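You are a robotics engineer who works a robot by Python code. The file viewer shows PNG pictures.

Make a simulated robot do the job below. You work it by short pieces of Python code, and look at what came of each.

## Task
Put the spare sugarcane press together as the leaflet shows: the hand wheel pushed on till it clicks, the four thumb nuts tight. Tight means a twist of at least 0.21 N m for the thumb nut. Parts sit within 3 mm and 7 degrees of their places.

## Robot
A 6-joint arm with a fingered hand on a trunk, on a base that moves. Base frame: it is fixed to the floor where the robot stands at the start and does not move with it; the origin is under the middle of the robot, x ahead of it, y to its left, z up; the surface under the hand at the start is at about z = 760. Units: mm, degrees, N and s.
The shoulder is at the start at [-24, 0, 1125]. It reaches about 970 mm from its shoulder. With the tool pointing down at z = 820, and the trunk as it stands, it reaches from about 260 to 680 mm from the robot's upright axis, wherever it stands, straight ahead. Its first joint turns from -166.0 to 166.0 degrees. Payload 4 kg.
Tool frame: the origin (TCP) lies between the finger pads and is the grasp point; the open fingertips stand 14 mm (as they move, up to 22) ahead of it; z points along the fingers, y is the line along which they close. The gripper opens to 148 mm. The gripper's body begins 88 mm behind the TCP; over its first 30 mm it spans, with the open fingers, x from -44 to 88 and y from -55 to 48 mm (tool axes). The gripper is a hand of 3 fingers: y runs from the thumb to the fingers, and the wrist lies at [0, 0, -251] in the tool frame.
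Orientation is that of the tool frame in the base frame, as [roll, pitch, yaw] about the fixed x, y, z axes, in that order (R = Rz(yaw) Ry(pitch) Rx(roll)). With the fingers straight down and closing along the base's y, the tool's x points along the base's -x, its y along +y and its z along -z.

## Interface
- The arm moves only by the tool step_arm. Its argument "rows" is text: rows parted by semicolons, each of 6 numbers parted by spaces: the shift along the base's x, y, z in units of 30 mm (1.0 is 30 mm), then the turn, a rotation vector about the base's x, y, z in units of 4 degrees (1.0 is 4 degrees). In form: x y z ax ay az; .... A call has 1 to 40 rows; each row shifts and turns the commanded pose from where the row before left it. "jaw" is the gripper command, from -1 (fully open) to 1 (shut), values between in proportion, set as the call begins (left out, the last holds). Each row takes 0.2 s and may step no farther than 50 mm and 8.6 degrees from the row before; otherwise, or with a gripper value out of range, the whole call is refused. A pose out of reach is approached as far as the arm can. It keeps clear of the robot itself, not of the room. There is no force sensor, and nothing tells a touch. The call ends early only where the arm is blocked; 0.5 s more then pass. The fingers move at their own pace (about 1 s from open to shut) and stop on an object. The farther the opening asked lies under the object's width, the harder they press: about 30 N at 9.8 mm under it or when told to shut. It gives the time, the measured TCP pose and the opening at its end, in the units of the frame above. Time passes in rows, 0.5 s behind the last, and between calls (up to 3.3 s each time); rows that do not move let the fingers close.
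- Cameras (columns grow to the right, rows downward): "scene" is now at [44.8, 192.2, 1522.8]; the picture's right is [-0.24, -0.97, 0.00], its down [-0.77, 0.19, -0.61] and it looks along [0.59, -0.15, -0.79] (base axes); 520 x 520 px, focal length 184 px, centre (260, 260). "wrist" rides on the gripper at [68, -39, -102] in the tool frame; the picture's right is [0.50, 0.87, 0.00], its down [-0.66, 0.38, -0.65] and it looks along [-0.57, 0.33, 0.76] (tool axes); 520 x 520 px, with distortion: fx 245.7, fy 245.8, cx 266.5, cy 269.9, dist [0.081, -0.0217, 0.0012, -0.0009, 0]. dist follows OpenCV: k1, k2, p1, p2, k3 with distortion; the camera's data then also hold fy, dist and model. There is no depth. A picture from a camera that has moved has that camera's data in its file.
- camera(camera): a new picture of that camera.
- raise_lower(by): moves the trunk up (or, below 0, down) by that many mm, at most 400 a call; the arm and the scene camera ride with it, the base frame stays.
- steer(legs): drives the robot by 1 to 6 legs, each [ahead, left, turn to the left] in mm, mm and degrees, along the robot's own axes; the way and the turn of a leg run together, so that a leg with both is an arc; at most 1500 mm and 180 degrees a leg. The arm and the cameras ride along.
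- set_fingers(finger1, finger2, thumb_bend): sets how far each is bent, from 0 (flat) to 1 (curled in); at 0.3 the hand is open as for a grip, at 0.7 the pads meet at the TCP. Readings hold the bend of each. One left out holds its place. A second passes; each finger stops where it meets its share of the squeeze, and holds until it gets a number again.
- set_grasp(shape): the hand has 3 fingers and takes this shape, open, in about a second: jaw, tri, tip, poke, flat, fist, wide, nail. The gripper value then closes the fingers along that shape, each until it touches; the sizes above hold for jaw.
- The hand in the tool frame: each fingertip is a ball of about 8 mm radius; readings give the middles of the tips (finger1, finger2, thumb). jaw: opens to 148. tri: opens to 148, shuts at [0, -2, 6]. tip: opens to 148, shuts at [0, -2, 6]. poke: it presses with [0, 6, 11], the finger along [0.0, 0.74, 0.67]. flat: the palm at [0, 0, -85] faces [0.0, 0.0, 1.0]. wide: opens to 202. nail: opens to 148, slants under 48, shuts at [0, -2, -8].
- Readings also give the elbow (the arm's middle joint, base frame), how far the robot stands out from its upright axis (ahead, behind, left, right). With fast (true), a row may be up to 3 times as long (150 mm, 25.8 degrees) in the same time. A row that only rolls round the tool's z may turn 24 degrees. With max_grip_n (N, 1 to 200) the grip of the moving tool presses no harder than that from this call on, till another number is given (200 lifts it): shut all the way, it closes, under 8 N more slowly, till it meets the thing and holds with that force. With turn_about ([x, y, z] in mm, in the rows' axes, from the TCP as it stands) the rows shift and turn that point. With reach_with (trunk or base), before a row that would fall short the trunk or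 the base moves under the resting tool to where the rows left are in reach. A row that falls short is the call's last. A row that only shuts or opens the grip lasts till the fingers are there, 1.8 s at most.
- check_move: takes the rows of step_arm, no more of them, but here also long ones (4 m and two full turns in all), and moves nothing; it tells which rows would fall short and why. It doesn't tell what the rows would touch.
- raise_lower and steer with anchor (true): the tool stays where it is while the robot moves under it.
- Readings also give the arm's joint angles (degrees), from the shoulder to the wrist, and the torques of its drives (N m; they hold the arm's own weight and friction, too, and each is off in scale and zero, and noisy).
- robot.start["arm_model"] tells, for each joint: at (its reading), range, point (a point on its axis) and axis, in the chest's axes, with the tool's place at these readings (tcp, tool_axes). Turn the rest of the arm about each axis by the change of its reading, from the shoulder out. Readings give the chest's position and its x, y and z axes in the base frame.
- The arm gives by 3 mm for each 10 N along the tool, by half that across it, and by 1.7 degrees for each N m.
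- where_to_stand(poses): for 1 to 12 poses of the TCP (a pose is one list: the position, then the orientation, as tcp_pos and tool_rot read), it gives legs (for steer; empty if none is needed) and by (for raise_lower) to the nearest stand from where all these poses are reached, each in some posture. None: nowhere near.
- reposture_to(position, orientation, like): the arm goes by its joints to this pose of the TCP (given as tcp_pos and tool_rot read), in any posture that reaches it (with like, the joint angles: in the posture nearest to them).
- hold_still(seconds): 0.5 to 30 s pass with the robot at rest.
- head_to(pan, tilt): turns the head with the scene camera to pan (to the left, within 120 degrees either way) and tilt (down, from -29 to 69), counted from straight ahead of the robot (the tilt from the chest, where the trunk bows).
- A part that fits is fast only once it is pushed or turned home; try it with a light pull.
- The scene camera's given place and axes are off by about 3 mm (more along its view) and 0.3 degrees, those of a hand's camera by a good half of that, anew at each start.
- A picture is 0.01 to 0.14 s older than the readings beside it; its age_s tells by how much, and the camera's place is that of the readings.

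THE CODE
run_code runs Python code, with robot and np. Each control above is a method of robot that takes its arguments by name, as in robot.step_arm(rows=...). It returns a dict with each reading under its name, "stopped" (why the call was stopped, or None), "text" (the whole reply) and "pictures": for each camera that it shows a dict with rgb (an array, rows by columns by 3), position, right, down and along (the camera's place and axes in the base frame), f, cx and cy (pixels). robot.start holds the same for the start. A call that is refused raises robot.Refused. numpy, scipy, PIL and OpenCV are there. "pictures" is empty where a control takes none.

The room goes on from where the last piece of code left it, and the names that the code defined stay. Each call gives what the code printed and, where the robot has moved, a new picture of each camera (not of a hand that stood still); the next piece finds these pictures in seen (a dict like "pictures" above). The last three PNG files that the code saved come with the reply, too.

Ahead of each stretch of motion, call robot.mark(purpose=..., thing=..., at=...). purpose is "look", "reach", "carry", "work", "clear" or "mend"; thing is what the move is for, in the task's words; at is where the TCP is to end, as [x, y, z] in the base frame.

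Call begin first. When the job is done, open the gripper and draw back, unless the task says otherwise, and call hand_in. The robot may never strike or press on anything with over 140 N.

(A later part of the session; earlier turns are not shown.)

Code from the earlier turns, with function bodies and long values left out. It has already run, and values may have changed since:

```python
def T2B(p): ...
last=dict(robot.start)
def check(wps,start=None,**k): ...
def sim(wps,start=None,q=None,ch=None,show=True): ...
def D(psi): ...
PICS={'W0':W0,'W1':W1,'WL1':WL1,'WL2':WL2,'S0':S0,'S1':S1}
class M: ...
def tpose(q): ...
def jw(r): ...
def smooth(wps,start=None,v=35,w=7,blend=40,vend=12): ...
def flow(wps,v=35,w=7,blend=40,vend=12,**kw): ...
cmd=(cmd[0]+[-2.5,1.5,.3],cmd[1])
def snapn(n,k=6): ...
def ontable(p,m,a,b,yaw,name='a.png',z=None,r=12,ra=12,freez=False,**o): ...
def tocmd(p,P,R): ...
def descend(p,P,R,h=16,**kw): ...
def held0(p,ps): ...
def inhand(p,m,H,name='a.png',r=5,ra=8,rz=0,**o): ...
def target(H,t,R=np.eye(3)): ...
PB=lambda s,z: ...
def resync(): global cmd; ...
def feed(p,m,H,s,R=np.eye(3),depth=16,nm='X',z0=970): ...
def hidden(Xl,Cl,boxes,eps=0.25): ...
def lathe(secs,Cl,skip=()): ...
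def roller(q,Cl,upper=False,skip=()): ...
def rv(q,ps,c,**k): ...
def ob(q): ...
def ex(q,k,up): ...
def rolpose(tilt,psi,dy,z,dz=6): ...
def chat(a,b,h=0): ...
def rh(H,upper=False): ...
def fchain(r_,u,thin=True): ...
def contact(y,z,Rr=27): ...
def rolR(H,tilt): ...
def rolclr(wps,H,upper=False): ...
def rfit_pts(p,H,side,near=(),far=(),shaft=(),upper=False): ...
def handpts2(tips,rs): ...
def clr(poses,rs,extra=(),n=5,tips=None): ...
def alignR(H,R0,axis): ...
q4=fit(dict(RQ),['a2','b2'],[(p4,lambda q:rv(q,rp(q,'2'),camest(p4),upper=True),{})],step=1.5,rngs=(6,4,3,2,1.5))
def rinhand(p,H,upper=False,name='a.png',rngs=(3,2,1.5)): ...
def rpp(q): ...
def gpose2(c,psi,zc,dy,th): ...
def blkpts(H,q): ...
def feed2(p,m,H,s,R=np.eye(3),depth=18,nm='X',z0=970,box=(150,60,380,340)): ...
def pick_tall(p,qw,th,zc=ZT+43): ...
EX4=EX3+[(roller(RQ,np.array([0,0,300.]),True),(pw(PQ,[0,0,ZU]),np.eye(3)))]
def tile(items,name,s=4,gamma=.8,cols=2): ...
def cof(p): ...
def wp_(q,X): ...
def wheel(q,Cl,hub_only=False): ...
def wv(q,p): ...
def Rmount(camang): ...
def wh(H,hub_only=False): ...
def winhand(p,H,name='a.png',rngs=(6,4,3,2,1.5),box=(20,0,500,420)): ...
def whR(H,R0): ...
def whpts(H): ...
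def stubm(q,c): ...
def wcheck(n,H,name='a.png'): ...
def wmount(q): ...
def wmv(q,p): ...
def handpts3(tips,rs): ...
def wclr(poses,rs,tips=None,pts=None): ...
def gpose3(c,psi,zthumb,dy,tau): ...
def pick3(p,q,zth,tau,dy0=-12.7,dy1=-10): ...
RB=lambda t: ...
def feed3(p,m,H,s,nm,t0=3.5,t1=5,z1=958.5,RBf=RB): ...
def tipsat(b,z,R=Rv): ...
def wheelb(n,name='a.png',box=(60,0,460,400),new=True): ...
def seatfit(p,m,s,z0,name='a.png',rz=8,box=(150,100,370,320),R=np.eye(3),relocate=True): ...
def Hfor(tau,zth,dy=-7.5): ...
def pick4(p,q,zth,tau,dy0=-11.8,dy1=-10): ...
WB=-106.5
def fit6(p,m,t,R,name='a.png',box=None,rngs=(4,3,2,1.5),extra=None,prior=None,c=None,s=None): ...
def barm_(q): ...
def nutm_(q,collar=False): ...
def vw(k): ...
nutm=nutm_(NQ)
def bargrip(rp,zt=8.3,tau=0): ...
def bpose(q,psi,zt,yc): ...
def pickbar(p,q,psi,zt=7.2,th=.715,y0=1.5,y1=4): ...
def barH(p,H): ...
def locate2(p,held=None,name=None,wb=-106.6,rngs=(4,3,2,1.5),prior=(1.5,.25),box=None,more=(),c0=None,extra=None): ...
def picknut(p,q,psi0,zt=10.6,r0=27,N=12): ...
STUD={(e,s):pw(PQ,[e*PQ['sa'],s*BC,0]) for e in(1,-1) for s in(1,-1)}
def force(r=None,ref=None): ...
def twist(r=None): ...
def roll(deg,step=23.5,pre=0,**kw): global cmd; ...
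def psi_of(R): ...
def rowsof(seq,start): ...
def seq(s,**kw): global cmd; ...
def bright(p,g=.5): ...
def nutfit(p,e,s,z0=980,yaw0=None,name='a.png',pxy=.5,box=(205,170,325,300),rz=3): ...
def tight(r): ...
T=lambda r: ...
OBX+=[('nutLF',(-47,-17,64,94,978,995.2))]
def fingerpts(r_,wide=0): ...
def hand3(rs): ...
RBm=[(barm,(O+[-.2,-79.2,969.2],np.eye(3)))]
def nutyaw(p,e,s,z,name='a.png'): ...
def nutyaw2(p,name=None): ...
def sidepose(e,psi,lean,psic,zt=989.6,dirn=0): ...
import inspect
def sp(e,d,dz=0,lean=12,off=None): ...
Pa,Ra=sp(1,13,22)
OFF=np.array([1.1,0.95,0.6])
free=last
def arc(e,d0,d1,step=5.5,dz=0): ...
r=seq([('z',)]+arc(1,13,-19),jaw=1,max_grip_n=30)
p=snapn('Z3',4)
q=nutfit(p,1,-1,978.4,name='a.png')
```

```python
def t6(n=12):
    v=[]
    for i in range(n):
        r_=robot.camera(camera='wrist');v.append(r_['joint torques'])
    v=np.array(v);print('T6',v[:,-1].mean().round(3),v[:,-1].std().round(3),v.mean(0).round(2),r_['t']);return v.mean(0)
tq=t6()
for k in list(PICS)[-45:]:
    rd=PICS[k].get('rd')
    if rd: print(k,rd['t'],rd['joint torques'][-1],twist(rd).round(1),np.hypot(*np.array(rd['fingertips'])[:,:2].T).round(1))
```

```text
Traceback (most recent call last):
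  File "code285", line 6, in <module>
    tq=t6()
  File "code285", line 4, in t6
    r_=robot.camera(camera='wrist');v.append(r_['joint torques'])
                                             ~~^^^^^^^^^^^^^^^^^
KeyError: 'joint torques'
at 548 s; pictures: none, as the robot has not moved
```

```python
for k in list(PICS)[-50:]:
    rd=PICS[k].get('rd')
    if rd: print(k,rd['t'],rd['joint torques'][-1],rd['joint angles'][-1],twist(rd).round(1),np.hypot(*np.array(rd['fingertips'])[:,:2].T).round(1),np.array(rd['fingertips'])[:,2])
```

```text
F10 368.8 -0.02 -139.2 [0.1 0.6 1.5] [45.9 44.6 26.3] [6.  6.2 6.4]
F11 375.5 0.01 18.1 [-0.8  0.6  1.5] [43.6 44.6 26.3] [5.8 6.2 6.4]
F12 378.2 -0.1 18.4 [ 1.3 -0.9 -1.4] [45.2 45.6 23.9] [6.5 5.3 5.6]
F13 379.3 -0.07 18.4 [ 1.3 -0.2 -1.4] [45.2 45.3 23.9] [6.5 5.9 5.6]
F14 381.3 -0.08 18.3 [ 3.6 -3.3 -5.8] [47.7 47.   6.9] [5.9 6.1 5.9]
F15 382.2 -0.16 18.7 [ 5.  -3.3 -2.2] [46.2 47.   7.8] [6.  6.1 6.6]
F16 383.4 -0.13 18.6 [ 4.7 -3.3 -2.2] [47.4 47.   7.8] [5.5 6.1 6.6]
F17 387.6 0.02 82.5 [ 3.9 -3.3 -2.2] [45.8 47.   7.8] [6.  6.1 6.6]
F18 389.2 -0.04 71.7 [ 3.9 -3.3 -2.2] [45.8 47.   7.8] [6.  6.1 6.6]
F19 391.0 -0.04 71.9 [ 0.7 -1.4  2.8] [52.5 52.5 14.4] [6.4 5.9 6.2]
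N1 398.2 -0.03 -123.7 [ 0.4 -1.4  2.3] [53.4 52.5 22.7] [5.8 5.9 5.7]
N2 401.1 -0.03 -124.6 [-1.5 -2.2 -2.4] [19.7 19.7 19.1] [5.1 4.6 5.2]
N3 404.8 0.04 -161.6 [-1.4  2.4 -0.6] [19.  19.6 19.2] [6.  5.  5.8]
N4 405.9 -0.06 -162.1 [-1.4  2.4 -0.6] [19.  19.6 19.2] [6.  5.  5.8]
N5 406.5 -0.09 -162.2 [-0.4  2.4 -0.6] [20.  19.6 19.2] [5.9 5.  5.8]
N6 407.6 -0.08 -162.2 [-0.4  2.4 -0.6] [20.  19.6 18.7] [5.9 5.  5.1]
N7 408.2 -0.1 -162.1 [-0.4 -0.1 -0.6] [20.  19.  18.7] [5.9 5.  5.1]
N8 409.5 -0.03 -71.2 [-3.1  1.4 -0.3] [21.  18.6 20.6] [4.8 5.6 5.1]
N9 410.9 -0.03 48.2 [-3.   5.7 -0.6] [18.1 20.2 20.2] [6.  5.1 6.1]
N10 412.3 -0.08 164.2 [1.2 0.8 0. ] [19.3 20.1 18.6] [4.9 5.9 5.2]
N11 416.6 0.0 -151.5 [ 3.  -0.1 -0.6] [26.1 26.5 27. ] [5.9 6.3 5.6]
N12 421.3 -0.12 168.0 [0.5 1.8 0.6] [20.1 20.5 18.6] [5.2 5.2 6. ]
N13 425.4 -0.04 -148.7 [-0.5 -1.3  0.2] [25.6 24.8 25.9] [6.7 6.5 5.6]
N14 430.6 -0.09 168.1 [-5.6  0.6  0. ] [18.1 20.8 20.1] [4.9 4.2 5.1]
N15 438.9 0.15 73.7 [-10.9  -2.9  -1.5] [20.2 18.9 19.3] [6.  5.7 6.3]
N16 439.6 0.36 96.0 [-10.5   3.7   0.6] [21.5 18.3 18.7] [5.9 5.1 5.5]
N17 440.7 -0.06 96.1 [-1.6  0.1  0.4] [26.9 27.7 27.5] [5.6 6.  5.3]
N18 448.2 -0.04 -80.9 [1.6 0.1 0.4] [27.3 27.7 27.5] [5.7 6.  5.3]
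N19 450.6 -0.05 -77.6 [ 1.1 -0.6  0.3] [20.  20.8 18.4] [4.8 5.2 6.4]
N20 455.1 0.01 -167.0 [-0.3  1.1  0.3] [18.8 21.9 18.4] [4.8 4.8 6.4]
N21 457.7 0.03 -167.0 [-0.3  1.1  0.3] [18.8 21.9 18.4] [4.8 4.8 6.4]
N22 478.5 -0.07 167.4 [-1.8  3.2 -0.9] [18.4 19.3 20.2] [6.4 6.5 5.6]
N23 488.6 0.47 141.4 [-19.5 -14.6   2.2] [18.7 21.2 18.1] [4.2 4.8 4.2]
N24 489.6 -0.01 142.1 [-1.4 -3.6 -0.2] [27.  27.5 28. ] [5.1 7.1 6. ]
N25 494.5 -0.06 109.5 [0.  1.3 1.3] [27.6 26.7 26.4] [6.8 6.4 6.1]
N26 497.3 -0.1 58.9 [0.  1.3 1.3] [27.6 26.7 26.4] [6.8 6.4 6.1]
N27 500.2 -0.08 46.6 [ 1.3 -2.8 -2.1] [19.4 18.7 19.5] [5.1 5.2 6.3]
N28 504.0 -0.14 95.9 [0.6 4.  0.8] [19.1 18.9 20.5] [5.3 5.  6.4]
N29 506.7 -0.1 95.5 [0.6 3.2 0.8] [19.1 19.1 20.6] [5.3 4.7 4.9]
N30 511.3 0.0 -165.0 [ 1.1 -3.1 -1.8] [6.8 5.5 6.3] [6.  7.6 6.6]
N31 513.4 0.07 -56.2 [ 1.1 -8.5 -1.8] [6.8 6.3 6.3] [6.  5.3 6.6]
N32 514.9 0.01 56.5 [ 1.1 -8.5 -1.8] [6.8 6.3 6.3] [6.  5.3 6.6]
N33 515.6 0.04 87.5 [ 1.1 -8.5 -1.8] [6.8 6.3 6.3] [6.  5.3 6.6]
N34 530.9 0.07 165.9 [ 1.1 -8.5 -1.8] [6.8 6.3 6.3] [6.  5.3 6.6]
N35 534.6 -0.03 -165.2 [-3.4  2.1 -1.1] [11.2 11.8 10.4] [6.1 6.3 5.7]
N36 542.3 -0.04 165.4 [ 1.2 -2.1 -2.5] [8.3 7.  9.1] [4.2 4.3 3.8]
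Z0 542.3 -0.04 165.4 [ 1.2 -2.1 -2.5] [8.3 7.  9.1] [4.2 4.3 3.8]
Z1 544.2 -0.11 104.2 [3.2 1.5 1.6] [10.8 10.7 11. ] [6.2 5.9 6.5]
Z2 545.8 -0.06 106.3 [0.9 0.6 1.2] [24.1 23.4 24.2] [6.2 5.7 5.6]
Z3 547.8 -0.04 133.2 [ -4.2 -10.   -1.5] [17.9 18.8 18.8] [4.5 5.1 4.9]
at 548 s; pictures: none, as the robot has not moved
```

```python
DCUR=-19
def regrip(e,dcur,d0=13,dun=-11,op=24.5):
    global free
    seq(arc(e,dcur,dun,8),jaw=1)
    r=seq([('z',)]+arc(e,dun,d0,8),jaw=jw(op));free=r
    return r
def stroke(e,d0,d1):
    return seq([('z',)]+arc(e,d0,d1),jaw=1,max_grip_n=30)
regrip(1,-19)
p=snapn('Z4',4);q=nutfit(p,1,-1,978.4,name=None);print(q['yaw'],q['z'])
stroke(1,13,-19)
p=snapn('Z5',4);q=nutfit(p,1,-1,978.4,name='a.png');print(q['yaw'],q['z'])
```

```text
t 548.4 q6 127.3 T6 -0.07 twist [ 2.5 -2.2 -1.5] r [18.3 20.1 18.8] err [ 1.5  1.2 -1.4] [-0.79, -0.85, -0.17] F [ 4.6 -0.6 -9.2] None
t 550.1 q6 106.2 T6 -0.12 twist [-2.9  0.4  0.5] r [22.6 23.1 22.2] err [-0.1  1.  -1.8] [-0.89, -0.95, 0.52] F [-0.2 -0.1 -0.4] None
Z4 cam-cmd [ 1.71  0.9  -0.63] [-0.72, -0.95, 0.54] read-cmd [-0.11  1.01 -1.77] fk-cmd [ 0.14  1.39 -0.39] mean [ 0.25  1.1  -0.93]
a=664.58(0.20) b=-444.32(0.21) z=977.80(0.33) yaw=4.31(0.41) | n [200] rms 0.35
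4.305901004573807 977.7983620453392
t 552.3 q6 132.8 T6 0.19 twist [-2.3 -8.5  0.3] r [20.2 17.4 18.8] err [-2.4  1.9 -1.6] [-0.68, -0.29, 0.73] F [-3.2 -1.9 -8.4] None
Z5 cam-cmd [0.7  1.23 0.22] [-0.65, -0.31, 0.86] read-cmd [-2.44  1.85 -1.57] fk-cmd [-1.12  0.82 -1.53] mean [-1.29  1.3  -0.96]
a=664.84(0.28) b=-443.61(0.11) z=980.79(0.39) yaw=24.91(0.48) | n [118] rms 0.29
a.png box [205, 170, 325, 300] s 8
24.905846347235673 980.7901372704576
at 552 s; pictures: scene, wrist, a.png
```

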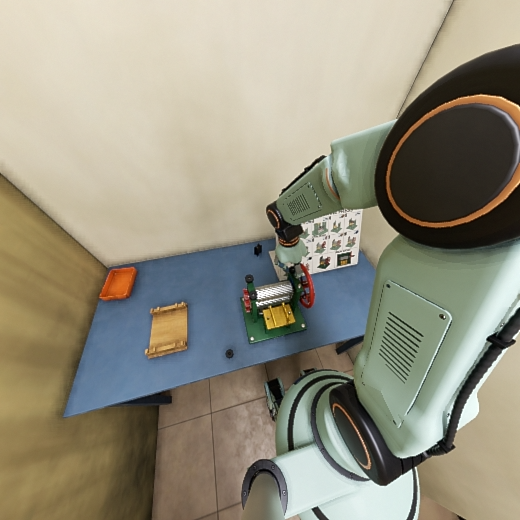

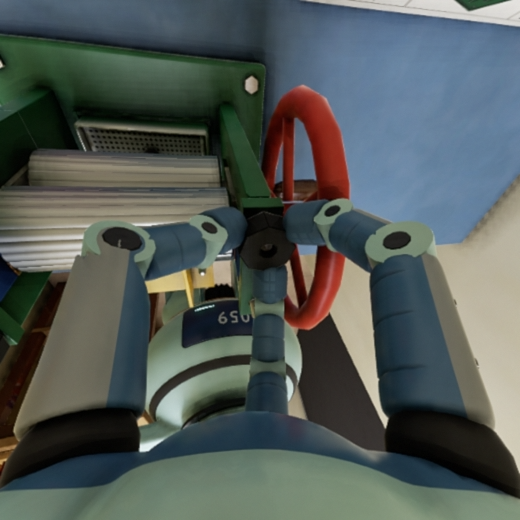

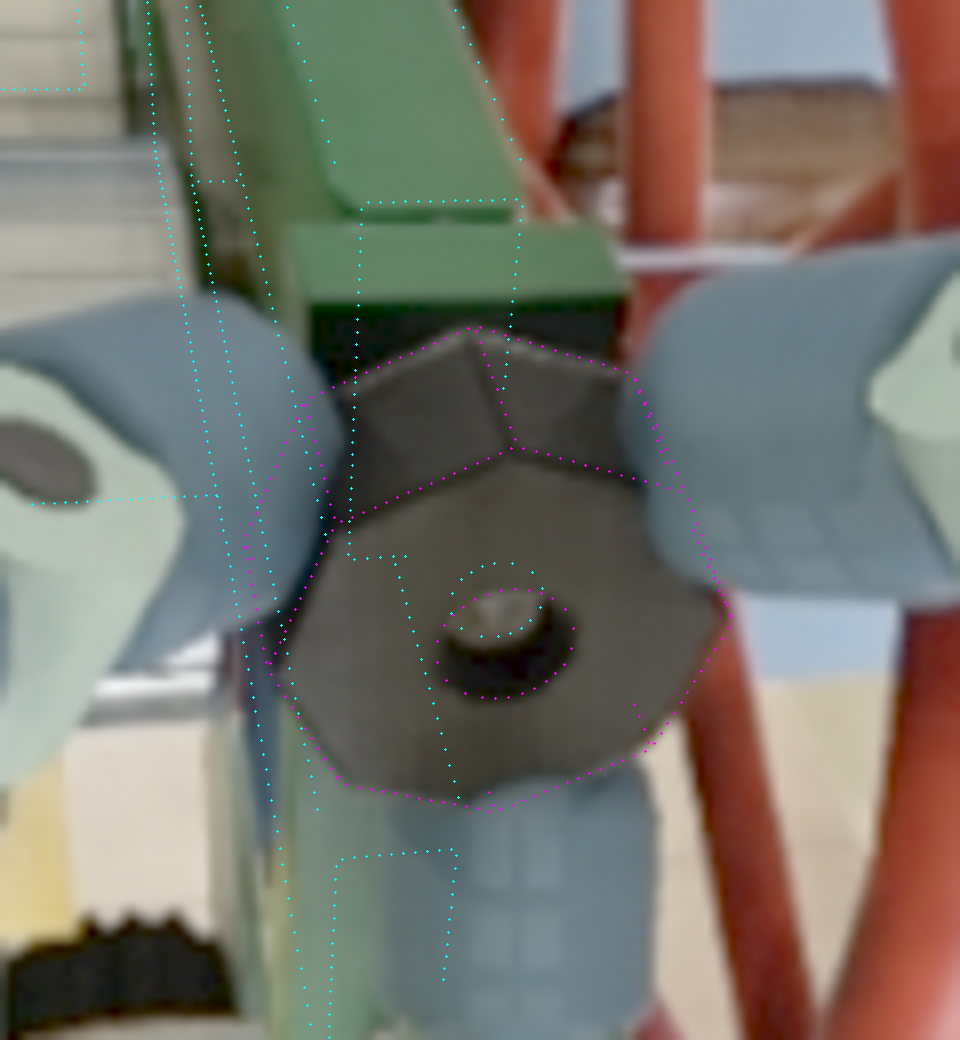

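```python
regrip(1,-19)
p=snapn('Z6',4);q=nutfit(p,1,-1,978.4,name=None);print(q['yaw'],q['z'])
stroke(1,13,-19)
p=snapn('Z7',4);q=nutfit(p,1,-1,978.4,name='a.png');print(q['yaw'],q['z'])
```

```text
t 553.0 q6 126.4 T6 0.15 twist [0.3 1.1 0.3] r [19.2 18.8 18.8] err [ 0.4 -0.  -1.3] [-0.6, -0.28, 0.23] F [-1.3 -1.3 -6. ] None
t 554.3 q6 106.1 T6 0.01 twist [5.9 5.1 0.8] r [21.5 21.2 22.2] err [-1.3  0.2 -0.4] [-0.68, -1.03, 0.52] F [ 1.5 -1.  -3.1] None
Z6 cam-cmd [0.61 1.16 0.25] [-0.65, -1.08, 0.61] read-cmd [-1.29  0.22 -0.37] fk-cmd [-0.35  0.68 -0.86] mean [-0.68  0.68 -0.33]
a=663.70(0.17) b=-444.15(0.22) z=979.16(0.34) yaw=-16.82(0.40) | n [197] rms 0.34
-16.815183062806554 979.1557291955479
t 557.1 q6 132.7 T6 0.28 twist [-12.4  -5.4  -0.3] r [18.6 18.3 18.2] err [ 0.   0.7 -0.5] [-0.99, -0.25, 1.32] F [ 2.5 -1.4 -5.3] None
Z7 cam-cmd [0.94 0.86 0.68] [-0.89, -0.28, 1.49] read-cmd [ 0.03  0.7  -0.47] fk-cmd [ 0.6   0.62 -0.89] mean [ 0.19  0.73 -0.23]
a=664.36(0.30) b=-443.68(0.11) z=980.24(0.40) yaw=17.75(0.61) | n [89] rms 0.26
a.png box [205, 170, 325, 300] s 8
17.747371816137804 980.2409597348835
at 557 s; pictures: scene, wrist, a.png
```

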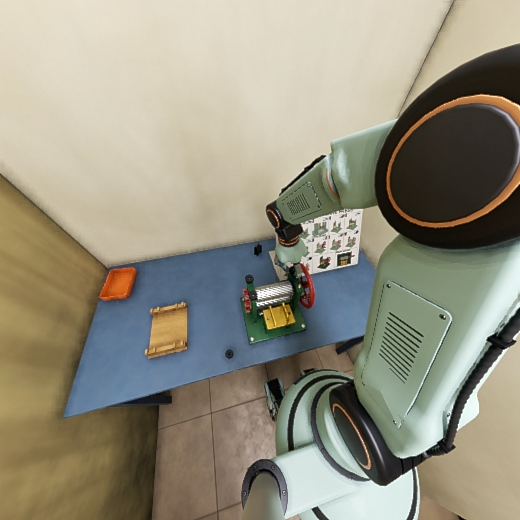

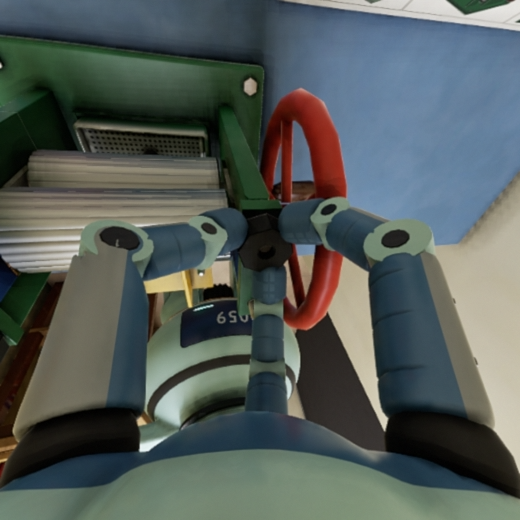

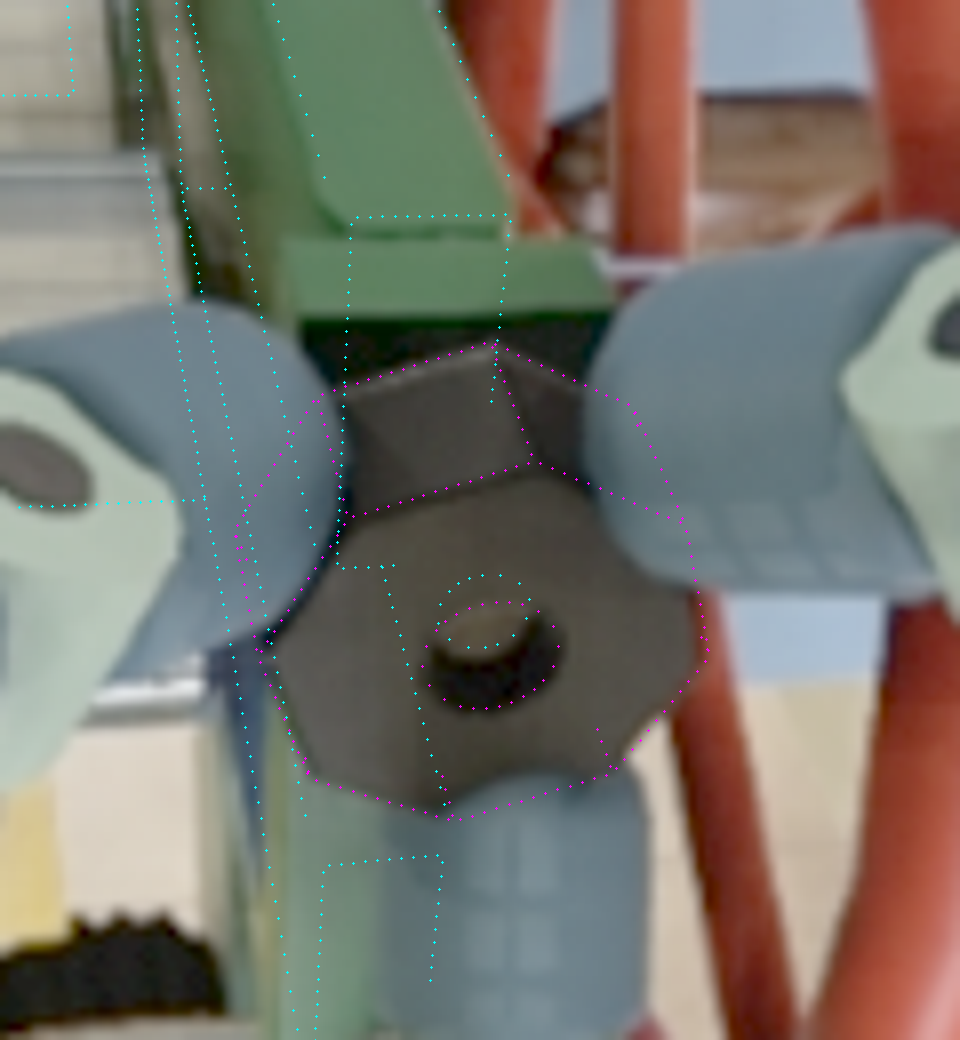

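```python
r=seq(arc(1,-19,-13,8),jaw=1)
p=snapn('Z8',4);q=nutfit(p,1,-1,978.4,name='a.png');print(q['yaw'],q['z'])
for k in ['Z3','Z5','Z7','Z8']:
    pp=PICS[k];locate2(pp,None,None,wb=WB,more=RBm,extra=EX4)
    tips=np.array(pp['rd']['fingertips']);print(k,wclr([pp['loc']],np.hypot(tips[:,0],tips[:,1]),tips=tips))
    q=nutfit(pp,1,-1,978.4,name=None);print('   ',q['yaw'],q['z'])
```

```text
t 557.8 q6 127.5 T6 0.45 twist [-0.3  5.5 -0.3] r [18.5 20.  18.2] err [ 2.4  0.8 -1.3] [-0.73, -0.32, 1.13] F [ 6.4 -1.3 -9.4] None
Z8 cam-cmd [ 2.51 -0.17 -0.65] [-0.71, -0.41, 1.34] read-cmd [ 2.4   0.82 -1.27] fk-cmd [ 2.4   0.44 -0.55] mean [ 2.1   0.36 -0.83]
a=665.18(0.29) b=-443.92(0.14) z=979.46(0.40) yaw=14.47(0.67) | n [110] rms 0.32
a.png box [205, 170, 325, 300] s 8
14.467641073801651 979.4609056535991
Ax=-1.66(0.16) Ay=-0.11(0.22) Az=-0.49(0.18) Au=-0.03(0.04) Av=-0.24(0.04) Aw=0.09(0.05) | n [323, 83, 252] rms 0.33
tool [ 663.45 -442.65  992.75] tool-cmd [-0.02, 1.31, -2.12] [-0.59, -0.7, 0.51]
Z3 (4.4, 'tip', [45.0, -95.0, 998.0])
a=664.38(0.37) b=-444.43(0.13) z=979.08(0.52) yaw=4.02(0.44) | n [119] rms 0.33
    4.018534741600526 979.0825710008804
Ax=0.51(0.17) Ay=0.53(0.21) Az=-1.70(0.16) Au=-0.23(0.04) Av=0.35(0.03) Aw=0.31(0.04) | n [314, 86, 259] rms 0.33
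tool [ 662.26 -442.95  992.82] tool-cmd [-1.21, 1.01, -2.05] [-0.68, 0.14, 0.91]
Z5 (2.7, 'tip', [44.0, -96.0, 995.0])
a=664.92(0.27) b=-443.87(0.11) z=979.68(0.37) yaw=25.24(0.48) | n [115] rms 0.28
    25.242234373013304 979.6805372817756
Ax=1.01(0.18) Ay=0.73(0.21) Az=-1.44(0.16) Au=-0.30(0.04) Av=0.41(0.03) Aw=0.18(0.04) | n [315, 78, 229] rms 0.33
tool [ 664.09 -443.25  993.93] tool-cmd [0.61, 0.71, -0.94] [-0.91, 0.21, 1.22]
Z7 (6.4, 'tip', [47.0, -93.0, 996.0])
a=664.64(0.30) b=-443.72(0.11) z=979.31(0.40) yaw=17.85(0.59) | n [88] rms 0.27
    17.852901008762508 979.3140182236941
Ax=0.07(0.19) Ay=-0.20(0.22) Az=-0.95(0.17) Au=-0.13(0.04) Av=0.37(0.04) Aw=-0.21(0.04) | n [309, 79, 235] rms 0.32
tool [ 664.78 -443.67  993.68] tool-cmd [1.43, 0.25, -1.19] [-0.62, 0.09, 0.73]
Z8 (5.5, 'tip', [46.0, -94.0, 998.0])
a=664.83(0.28) b=-443.90(0.13) z=979.53(0.39) yaw=14.64(0.62) | n [110] rms 0.29
    14.638839521738138 979.5292432815367
at 558 s; pictures: scene, wrist, a.png
```

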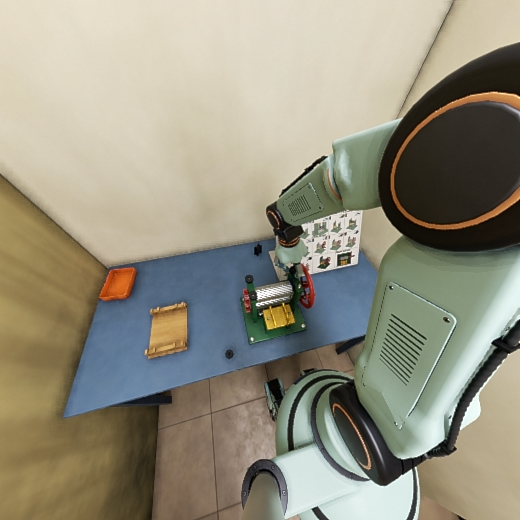

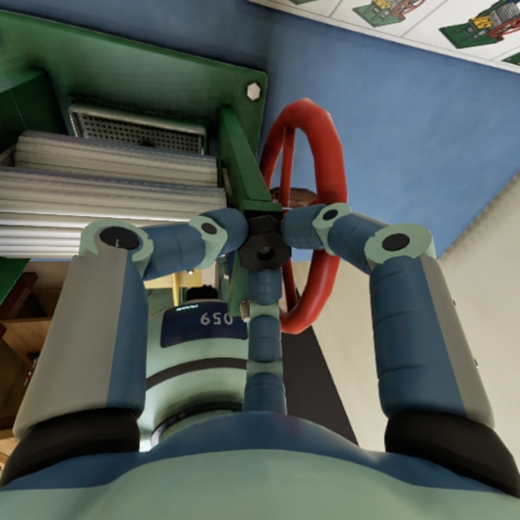

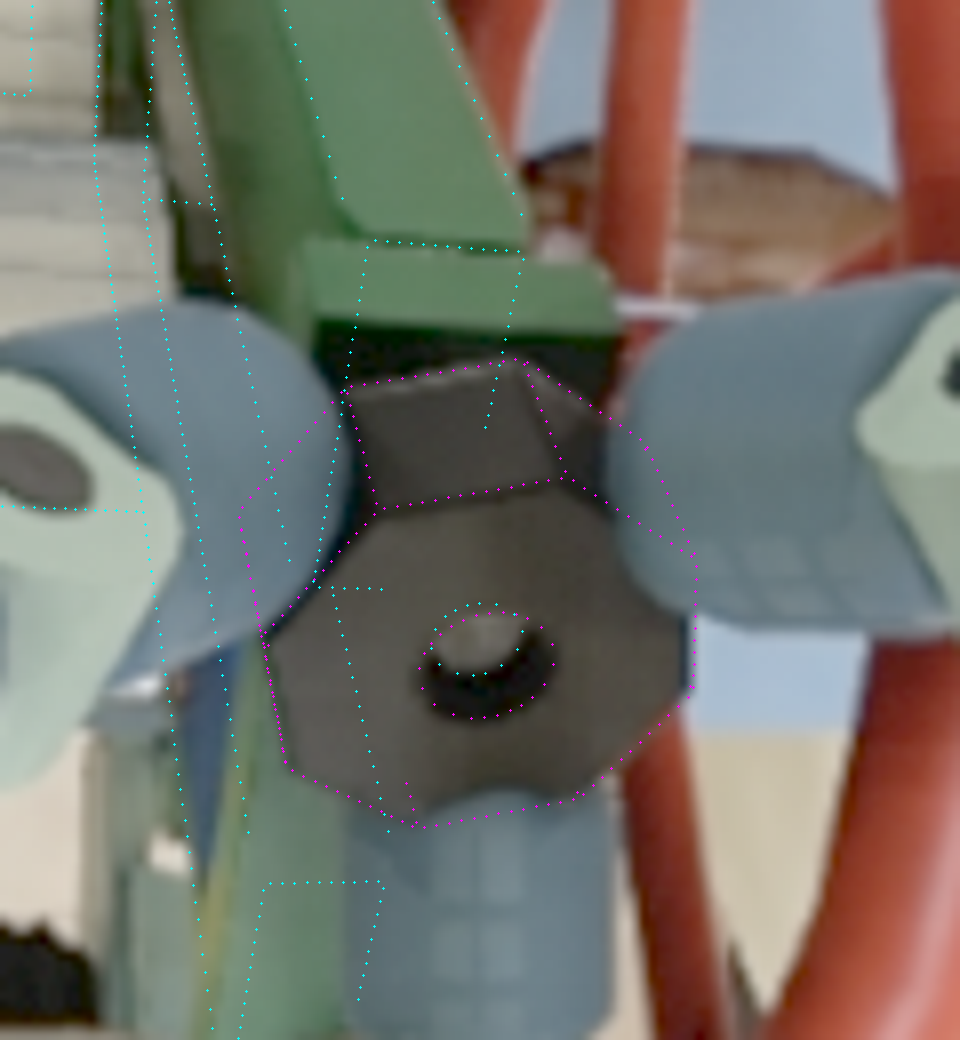

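```python
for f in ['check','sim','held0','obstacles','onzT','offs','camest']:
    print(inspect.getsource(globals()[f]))
for k in ['N25','N26','N27','N28','N29']:
    print(k,PICS[k]['cmd'][0].round(1),round(psi_of(PICS[k]['cmd'][1]),1),PICS[k]['rd']['joint angles'])
q4=ontable(PICS['Z0'],nutm,494,-166,0,r=14,ra=24,name='a.png');print(q4)
```

```text
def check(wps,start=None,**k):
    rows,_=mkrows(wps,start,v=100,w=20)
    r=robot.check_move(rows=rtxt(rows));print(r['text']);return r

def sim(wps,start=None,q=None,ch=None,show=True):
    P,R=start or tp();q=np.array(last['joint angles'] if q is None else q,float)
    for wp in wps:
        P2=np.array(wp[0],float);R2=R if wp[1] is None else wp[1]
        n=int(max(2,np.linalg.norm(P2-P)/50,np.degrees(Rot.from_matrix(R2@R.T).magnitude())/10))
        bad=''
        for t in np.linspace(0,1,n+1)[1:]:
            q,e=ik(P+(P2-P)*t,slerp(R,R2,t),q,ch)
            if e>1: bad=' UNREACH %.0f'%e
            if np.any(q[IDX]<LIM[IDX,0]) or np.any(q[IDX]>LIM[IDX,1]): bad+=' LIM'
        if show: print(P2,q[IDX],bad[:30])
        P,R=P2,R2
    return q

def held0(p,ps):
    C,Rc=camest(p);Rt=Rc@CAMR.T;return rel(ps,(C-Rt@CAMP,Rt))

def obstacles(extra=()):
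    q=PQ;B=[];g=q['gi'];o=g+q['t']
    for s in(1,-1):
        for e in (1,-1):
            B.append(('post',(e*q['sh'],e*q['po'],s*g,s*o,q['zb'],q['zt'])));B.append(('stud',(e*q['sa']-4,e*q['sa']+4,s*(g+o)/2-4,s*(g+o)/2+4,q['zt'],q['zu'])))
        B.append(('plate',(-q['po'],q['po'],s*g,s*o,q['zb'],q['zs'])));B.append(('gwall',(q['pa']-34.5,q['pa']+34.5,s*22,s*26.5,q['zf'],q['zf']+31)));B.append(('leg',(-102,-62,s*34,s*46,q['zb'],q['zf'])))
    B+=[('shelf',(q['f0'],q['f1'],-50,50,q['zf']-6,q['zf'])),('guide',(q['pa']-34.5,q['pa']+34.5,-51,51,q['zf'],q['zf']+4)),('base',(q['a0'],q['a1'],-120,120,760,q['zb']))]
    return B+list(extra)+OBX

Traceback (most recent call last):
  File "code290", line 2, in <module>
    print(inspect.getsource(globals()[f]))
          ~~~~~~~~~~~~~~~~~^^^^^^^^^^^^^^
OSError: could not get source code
at 558 s; pictures: none, as the robot has not moved
```

```python
for k in ['N25','N26','N27','N28','N29']:
    print(k,PICS[k]['cmd'][0].round(1),round(psi_of(PICS[k]['cmd'][1]),1),PICS[k]['rd']['joint angles'])
q4=ontable(PICS['Z0'],nutm,494,-166,0,r=14,ra=24,name='a.png');print(q4)
print(OBX)
```

```text
N25 [ 593.6 -538.3 1052.9] 140.1 [19.1, -4.7, 0.0, 127.7, 1.9, 49.4, 109.5]
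N26 [ 577.2 -629.5  821.3] 162.5 [32.1, 30.4, 0.0, 130.8, 17.1, 11.8, 58.9]
N27 [ 577.4 -629.5  778.9] 162.4 [31.7, 37.7, 0.0, 128.9, 29.6, 7.5, 46.6]
N28 [ 663.  -444.5 1018. ] 173.0 [1.6, 5.3, 0.0, 121.4, -1.0, 44.9, 95.9]
N29 [ 661.9 -445.6  997. ] 173.0 [2.0, 7.0, 0.0, 123.0, -0.9, 41.5, 95.5]
a=499.84(0.39) b=-165.38(0.43) yaw=-2.75(3.44) | n [72] rms 0.30
a.png box [211, 286, 249, 324] s 8
{'a': np.float64(499.8435949997838), 'b': np.float64(-165.38451653833962), 'z': np.float64(762.7), 'yaw': np.float64(-2.7502728114169432)}
[('tray', (-29, 29, -58, 58, 774, 804)), ('knob', (-7, 7, -7, 7, 800, 821)), ('lowroll', (-19, 19, -66, 66, 839.5, 893.5)), ('lowroll', (-27, 27, -66, 66, 847.5, 885.5)), ('lowgear', (-16, 16, 91, 106, 835.5, 897.5)), ('lowgear', (-31, 31, 91, 106, 844.5, 888.5)), ('spacer', (-19.6, 19.6, 68.4, 89.8, 860, 927)), ('spacer', (-19.6, 19.6, -68.4, -89.8, 860, 927)), ('uproll', (-19, 19, -66, 66, 899.3, 953.3)), ('uproll', (-27, 27, -66, 66, 907.3, 945.3)), ('upgear', (-16, 16, 91, 106, 895.3, 957.3)), ('upgear', (-31, 31, 91, 106, 904.3, 948.3)), ('collar', (-12, 12, -106, -93, 914.3, 938.3)), ('blueR', (-19.6, 19.6, -89.8, -68.4, 925, 968)), ('blueL', (-19.6, 19.6, 68.4, 89.8, 925, 968)), ('barL', (-46.8, 46.8, 68.3, 89.9, 968, 977.5)), ('barR', (-46.8, 46.8, -89.9, -68.3, 968, 978.5)), ('nutLB', (17, 47, 64, 94, 978, 995.2)), ('nutLF', (-47, -17, 64, 94, 978, 995.2))]
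at 558 s; pictures: a.png
```

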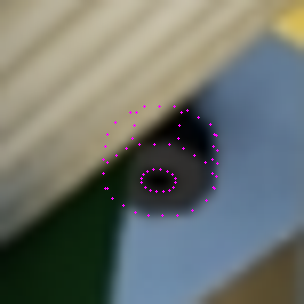

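```python
N4=np.array([497,-165.5,0.])
for ps_ in (-173,-135,-100):
    print('psi',ps_)
    W=[(cmd[0]+[0,0,30],cmd[1]),([640,-400,1055],D(-185)),([540,-250,1045],D((ps_-185)/2)),(N4+[0,0,930],D(ps_)),(N4+[0,0,821.3],D(ps_)),(N4+[0,0,779],D(ps_))]
    sim(W)
check(W,start=cmd)
print(last['text'])
```

```text
psi -173
[ 663.35 -443.92 1024.87] [ -5.27   6.88 118.64 -15.49  51.71 125.32] 
[ 640. -400. 1055.] [ -4.74  -1.08 122.38  -0.82  51.08 100.13] 
[ 540. -250. 1045.] [-35.86  -5.46 131.32  -6.02  48.1  128.57] 
[ 497.  -165.5  930. ] [-50.15  13.42 133.92 -12.45  28.33 143.81] 
[ 497.  -165.5  821.3] [-48.33  31.04 133.96 -30.17  11.43 160.67] 
[ 497.  -165.5  779. ] [-47.65  38.32 132.34 -53.66   7.03 183.78]  LIM
psi -135
[ 663.35 -443.92 1024.87] [ -5.27   6.88 118.64 -15.49  51.71 125.32] 
[ 640. -400. 1055.] [ -4.74  -1.08 122.38  -0.82  51.08 100.13] 
[ 540. -250. 1045.] [-35.86  -5.46 131.32  -6.02  48.1  109.57] 
[ 497.  -165.5  930. ] [-50.15  13.42 133.92 -12.45  28.33 105.82] 
[ 497.  -165.5  821.3] [-48.34  31.04 133.96 -30.17  11.43 122.68] 
[ 497.  -165.5  779. ] [-47.66  38.32 132.35 -53.67   7.03 145.79] 
psi -100
[ 663.35 -443.92 1024.87] [ -5.27   6.88 118.64 -15.49  51.71 125.32] 
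[ 640. -400. 1055.] [ -4.74  -1.08 122.38  -0.82  51.08 100.13] 
[ 540. -250. 1045.] [-35.87  -5.46 131.32  -6.02  48.1   92.07] 
[ 497.  -165.5  930. ] [-50.15  13.42 133.92 -12.45  28.33  70.82] 
[ 497.  -165.5  821.3] [-48.34  31.04 133.96 -30.18  11.43  87.69] 
[ 497.  -165.5  779. ] [-47.66  38.32 132.35 -53.69   7.03 110.81] 
every row is in reach
fingertips at the last pose, as now bent (base frame): [[530.0, 3.0, 776.0], [534.0, -31.0, 774.0], [504.0, -17.0, 776.0]]
t: 557.8
tcp_pos: [765.0, -233.1, 993.6]
tool_rot: [167.5, -2.0, -2.0]
grip_width: 31.2
shape: jaw
bend: [0.66, 0.64, 0.62]
fingertips: [[16.1, 9.2, 2.1], [-18.2, 8.3, 4.9], [-0.1, -18.2, 3.2]]
joint angles: [-5.8, 10.1, 0.0, 120.4, -18.0, 46.8, 127.5]
joint torques: [0.3, -15.92, 2.3, -4.41, 0.5, 1.54, 0.45]
elbow: [516.8, -279.5, 1473.5]
joints allow a turn about the tool's z of: [40.0, -300.0]
trunk travel left (down, up): [-275.0, 42.0]
robot x, y, heading: [399.5, -327.1, 16.5]
stands out: [484.0, 277.0, 349.0, 260.0]
chest position: [351.1, -341.5, 1129.6]
chest axes: [[0.9497, 0.2836, -0.1331], [-0.2861, 0.9582, 0.0002], [0.1276, 0.0379, 0.9911]]
head pan, tilt: [-13.8, 52.5]
at 558 s; pictures: scene, wrist
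```

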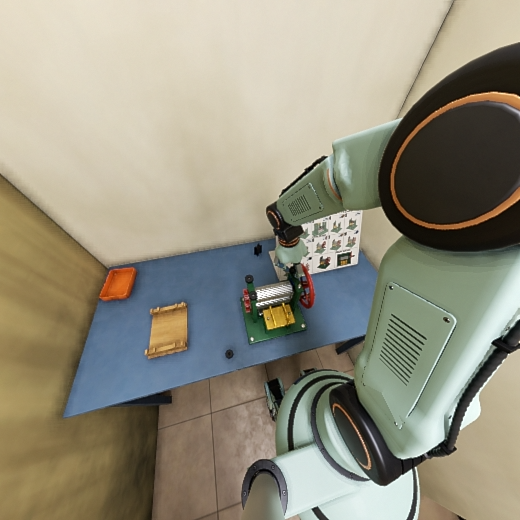

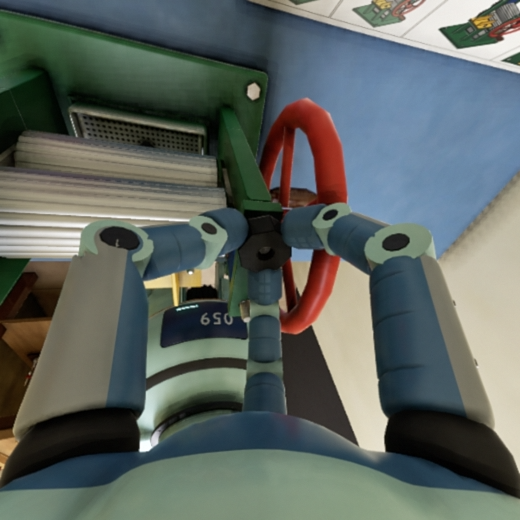

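```python
OBX.append(('nutRB',(17,47,-94,-64,978,995.2)))
Pu,Ru=sp(1,-8,22)
W=[(sp(1,-8,50)[0]+[0,6,0],Ru),([590,-320,1055],D(-160)),([510,-185,1010],D(-115)),(N4+[0,0,900],D(-80)),(N4+[0,0,821.3],D(-62))]
S=smooth(W,(Pu,Ru),v=40,w=8,blend=60)
print(len(S),wclr([(P+OFF,R) for P,R,_ in S],[24.5]*3),clr(S,[24.5]*3))
print(wclr([(sp(1,-13+5*t,22*t)[0]+OFF,sp(1,-13+5*t)[1]) for t in np.linspace(0,1,12)],[24]*3))
sim(W)
assert clr(S,[24.5]*3)[0][1]>8
robot.mark(purpose='clear',thing='thumb nut',at=T2B(Pu).tolist())
r=seq([('z',),(Pu,Ru,8)],jaw=jw(24.5))
robot.mark(purpose='reach',thing='thumb nut',at=T2B(N4+[0,0,780]).tolist())
r=flow(W,v=40,w=8,blend=60,jaw=jw(27))
p=snapn('Z9',4)
q=ontable(p,nutm,N4[0],N4[1],0,r=8,ra=24);print(q)
```

```text
22 (22.5, 'tip', [8.0, -83.0, 1025.0]) [('nutRB/tip', 15.0), ('stud/tip', 23.8), ('nutLF/tip', 27.8), ('barR/tip', 32.1), ('nutRB/mid', 38.8)]
(1.3, 'tip', [47.0, -97.0, 993.0])
[ 663.24 -437.9  1044.87] [ -6.4    4.55 117.96 -15.51  53.92 120.9 ] 
[ 590. -320. 1055.] [-20.19  -5.3  128.06  -3.44  50.12  92.15] 
[ 510. -185. 1010.] [-47.68   1.82 131.    -8.41  42.33  78.58] 
[ 497.  -165.5  900. ] [-49.65  18.   134.55 -14.93  23.21  53.09] 
[ 497.  -165.5  821.3] [-48.34  31.04 133.97 -30.19  11.42  49.7 ] 
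t 559.7 q6 123.0 T6 -0.09 twist [-0.9  0.6  0.7] r [24.5 23.4 24.1] err [ 0.5  2.4 -0.9] [-0.76, -0.58, 0.33] F [-0.9 -0.   0. ] None
t 564.5 tcpT [ 496.19 -164.73  821.8 ] rotT [179.3  -0.9 118.3] w 37.5 J [-47.8, 30.7, 0.0, 134.6, -30.5, 10.0, 49.2] base [ 288.59 -427.98] 16.5 chest [ 235.09 -427.07 1130.3 ] [-275.0, 42.0]
  err [-0.81  0.77  0.5 ] [ 1.12 -0.19  0.29]
Z9 cam-cmd [1.75 0.12 0.69] [0.97, -0.15, 0.36] read-cmd [-0.81  0.77  0.5 ] fk-cmd [-1.78  0.85  1.58] mean [-0.61  0.58  0.92]
a=495.32(0.06) b=-167.57(0.06) yaw=4.71(0.66) | n [277] rms 0.27
a.png box [225, 169, 293, 242] s 8
{'a': np.float64(495.3247070539515), 'b': np.float64(-167.56525924371678), 'z': np.float64(762.7), 'yaw': np.float64(4.709022723423145)}
at 564 s; pictures: scene, wrist, a.png
```

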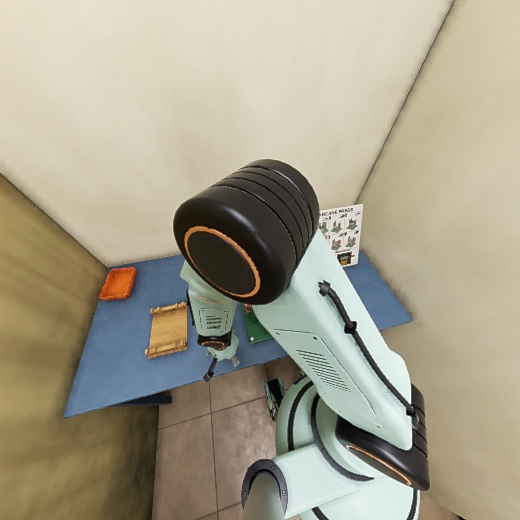

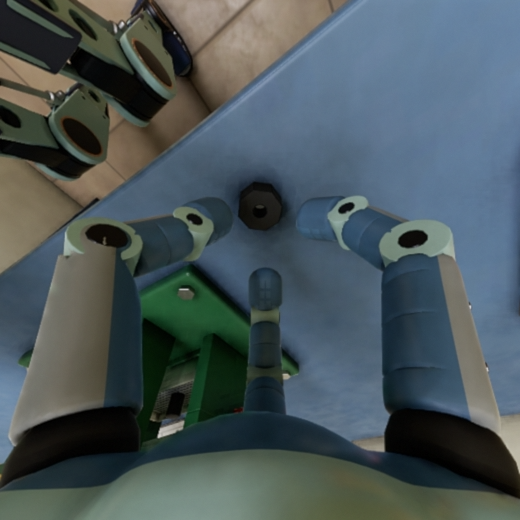

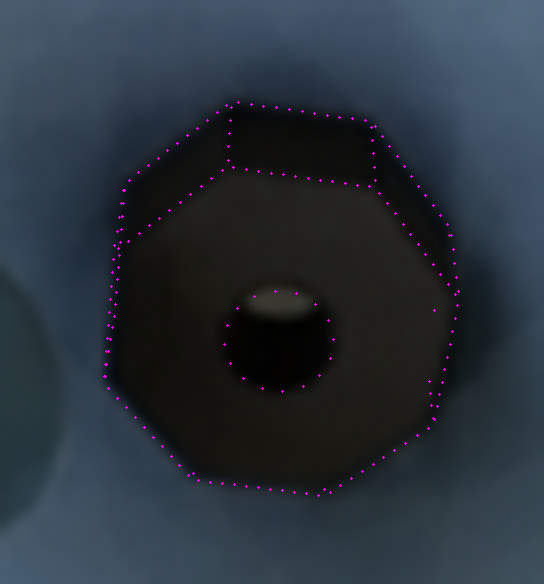

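```python
picknut(p,q,-62,zt=11.3)
p=snapn('Z10',4)
H=held0(p,tpose(q));H=inhand(p,nutm,H,r=4,ra=6)
```

```text
psi -40.290977276576854
t 566.0 tcpT [ 495.94 -166.96  780.4 ] rotT [179.7  -0.6 139.5] w 37.5 J [-47.0, 38.1, 0.0, 132.8, -53.4, 6.1, 50.2] base [ 288.59 -427.98] 16.5 chest [ 235.19 -427.1  1130.3 ] [-275.0, 42.0]
  err [0.01 1.19 1.32] [1.3  0.15 0.04]
[[23.7, 13.6, 5.9], [-22.6, 13.0, 5.4], [-0.3, -27.7, 6.0]]
[0.64, 0.64, 0.63] [[16.5, 10.2, 4.8], [-16.2, 10.1, 6.0], [0.4, -20.6, 6.4]] 24.2 567.1
Z10 cam-cmd [1.62 0.35 1.59] [1.33, 0.25, 0.25] read-cmd [0.19 1.45 1.62] fk-cmd [-1.21  2.19  1.86] mean [-0.13  1.33  1.69]
x=0.98(0.54) y=-0.79(0.33) z=16.97(0.82) u=-1.14(1.42) v=1.22(0.89) w=0.20(1.32) | n [77] rms 0.16
a.png box [214, 189, 311, 288] s 8
H [ 0.98 -0.79 16.97] [ -1.4    0.36 -44.87]
at 567 s; pictures: scene, wrist, a.png
```

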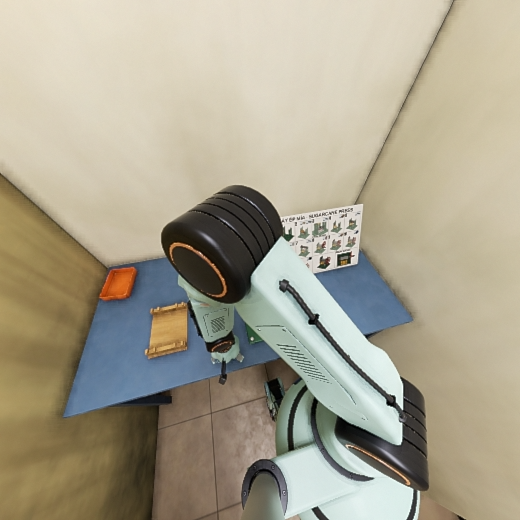

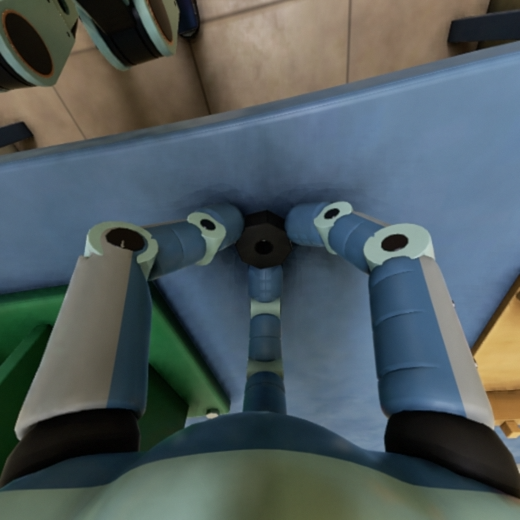

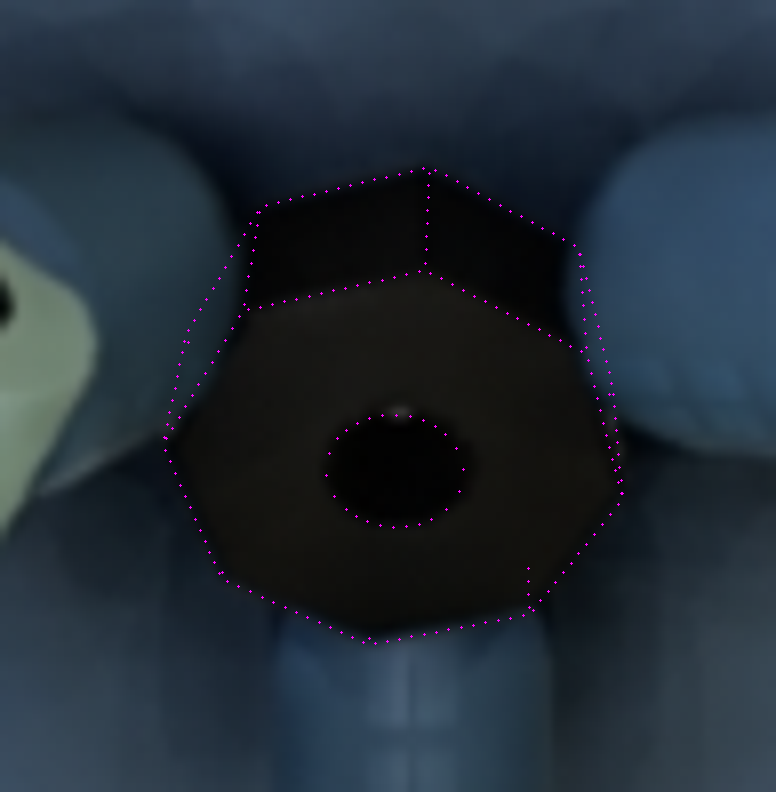

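```python
SF=STUD[-1,-1]
Ph=SF+[-1.0,-0.8,1018]
W=[(cmd[0]+[0,0,40],D(-38)),([502,-200,950],D(-5)),([560,-370,1045],D(45)),(Ph+[0,0,22],D(65)),(Ph,D(67))]
S=smooth(W,cmd,v=40,w=8,blend=60,vend=8)
print(len(S),wclr([(P+OFF,R) for P,R,_ in S],[20]*3),clr(S,[20]*3))
sim(W)
print([ (round(wclr([(SF+[0,0,997],D(ps_))],[20]*3)[0],1),round(wclr([(SF+[0,0,997],D(ps_))],[23.5]*3)[0],1)) for ps_ in (55,60,64,67,70,75,80)])
```

```text
20 (13.3, 'tip', [-14.0, -87.0, 1013.0]) [('stud/tip', 15.7), ('barR/tip', 24.0), ('nutRB/tip', 25.1), ('nutLF/tip', 26.3), ('nutLF/mid', 28.5)]
[ 495.94 -168.14  819.08] [-47.69  31.43 134.14 -31.31  10.85  26.21] 
[ 502. -200.  950.] [-45.33   7.97 136.85 -10.75  30.27 -30.69] 
[ 560. -370. 1045.] [ -12.02  -10.09  135.34   -2.14   47.34 -121.72] 
[ 599.22 -444.9  1040.  ] [   3.21   -4.83  130.22    0.59   47.03 -158.67] 
[ 599.22 -444.9  1018.  ] [   3.18   -2.43  131.91    0.63   42.94 -160.69] 
[(0.9, -0.7), (3.1, 1.7), (5.0, 3.8), (6.4, 5.3), (5.6, 4.1), (3.9, 2.2), (2.2, 0.5)]
at 567 s; pictures: none, as the robot has not moved
```

```python
robot.mark(purpose='carry',thing='thumb nut',at=T2B(SF+[0,0,997]).tolist())
r=flow(W,v=40,w=8,blend=60,vend=8);free=r
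p=snapn('Z11',4)
H=inhand(p,nutm,H,r=3,ra=6,name='b.png')
locate2(p,(nutm,H),'a.png',wb=None,more=RBm,extra=EX4)
print(p['hp'][0],SF)
```

```text
t 571.6 tcpT [ 599.23 -441.41 1019.1 ] rotT [ 179.3   -0.9 -112.9] w 24.3 J [2.2, -2.1, 0.0, 131.1, -0.4, 44.4, -159.2] base [ 288.59 -427.98] 16.5 chest [ 235.09 -427.07 1130.3 ] [-275.0, 42.0]
  err [0.01 3.49 1.1 ] [-0.56  1.    0.09]
Z11 cam-cmd [2.32 1.88 1.9 ] [-0.58, 0.96, 0.3] read-cmd [0.01 3.49 1.1 ] fk-cmd [-0.24  2.89  1.84] mean [0.36 2.75 1.61]
x=0.29(0.44) y=-0.85(0.34) z=17.44(0.58) u=0.37(1.31) v=0.49(0.87) w=-1.77(0.96) | n [77] rms 0.20
b.png box [213, 190, 310, 289] s 8
H [ 0.29 -0.85 17.44] [ -1.23   0.94 -42.63]
Ax=1.96(0.52) Ay=-0.11(0.34) Az=0.54(0.40) Au=-0.03(0.06) Av=0.24(0.10) Aw=0.14(0.10) | n [157, 102] rms 0.33
tool [ 600.92 -442.35 1020.15] tool-cmd [1.7, 2.55, 2.15] [-0.44, 0.92, 0.35]
held rel press [-30.88, -78.09, 1002.71] [2.46, 0.52, 110.07]
a.png box [109, 52, 359, 380] s 3.66
[ 601.32 -443.08 1002.71] [ 600.22 -444.1     0.  ]
at 572 s; pictures: scene, wrist, b.png, a.png
```

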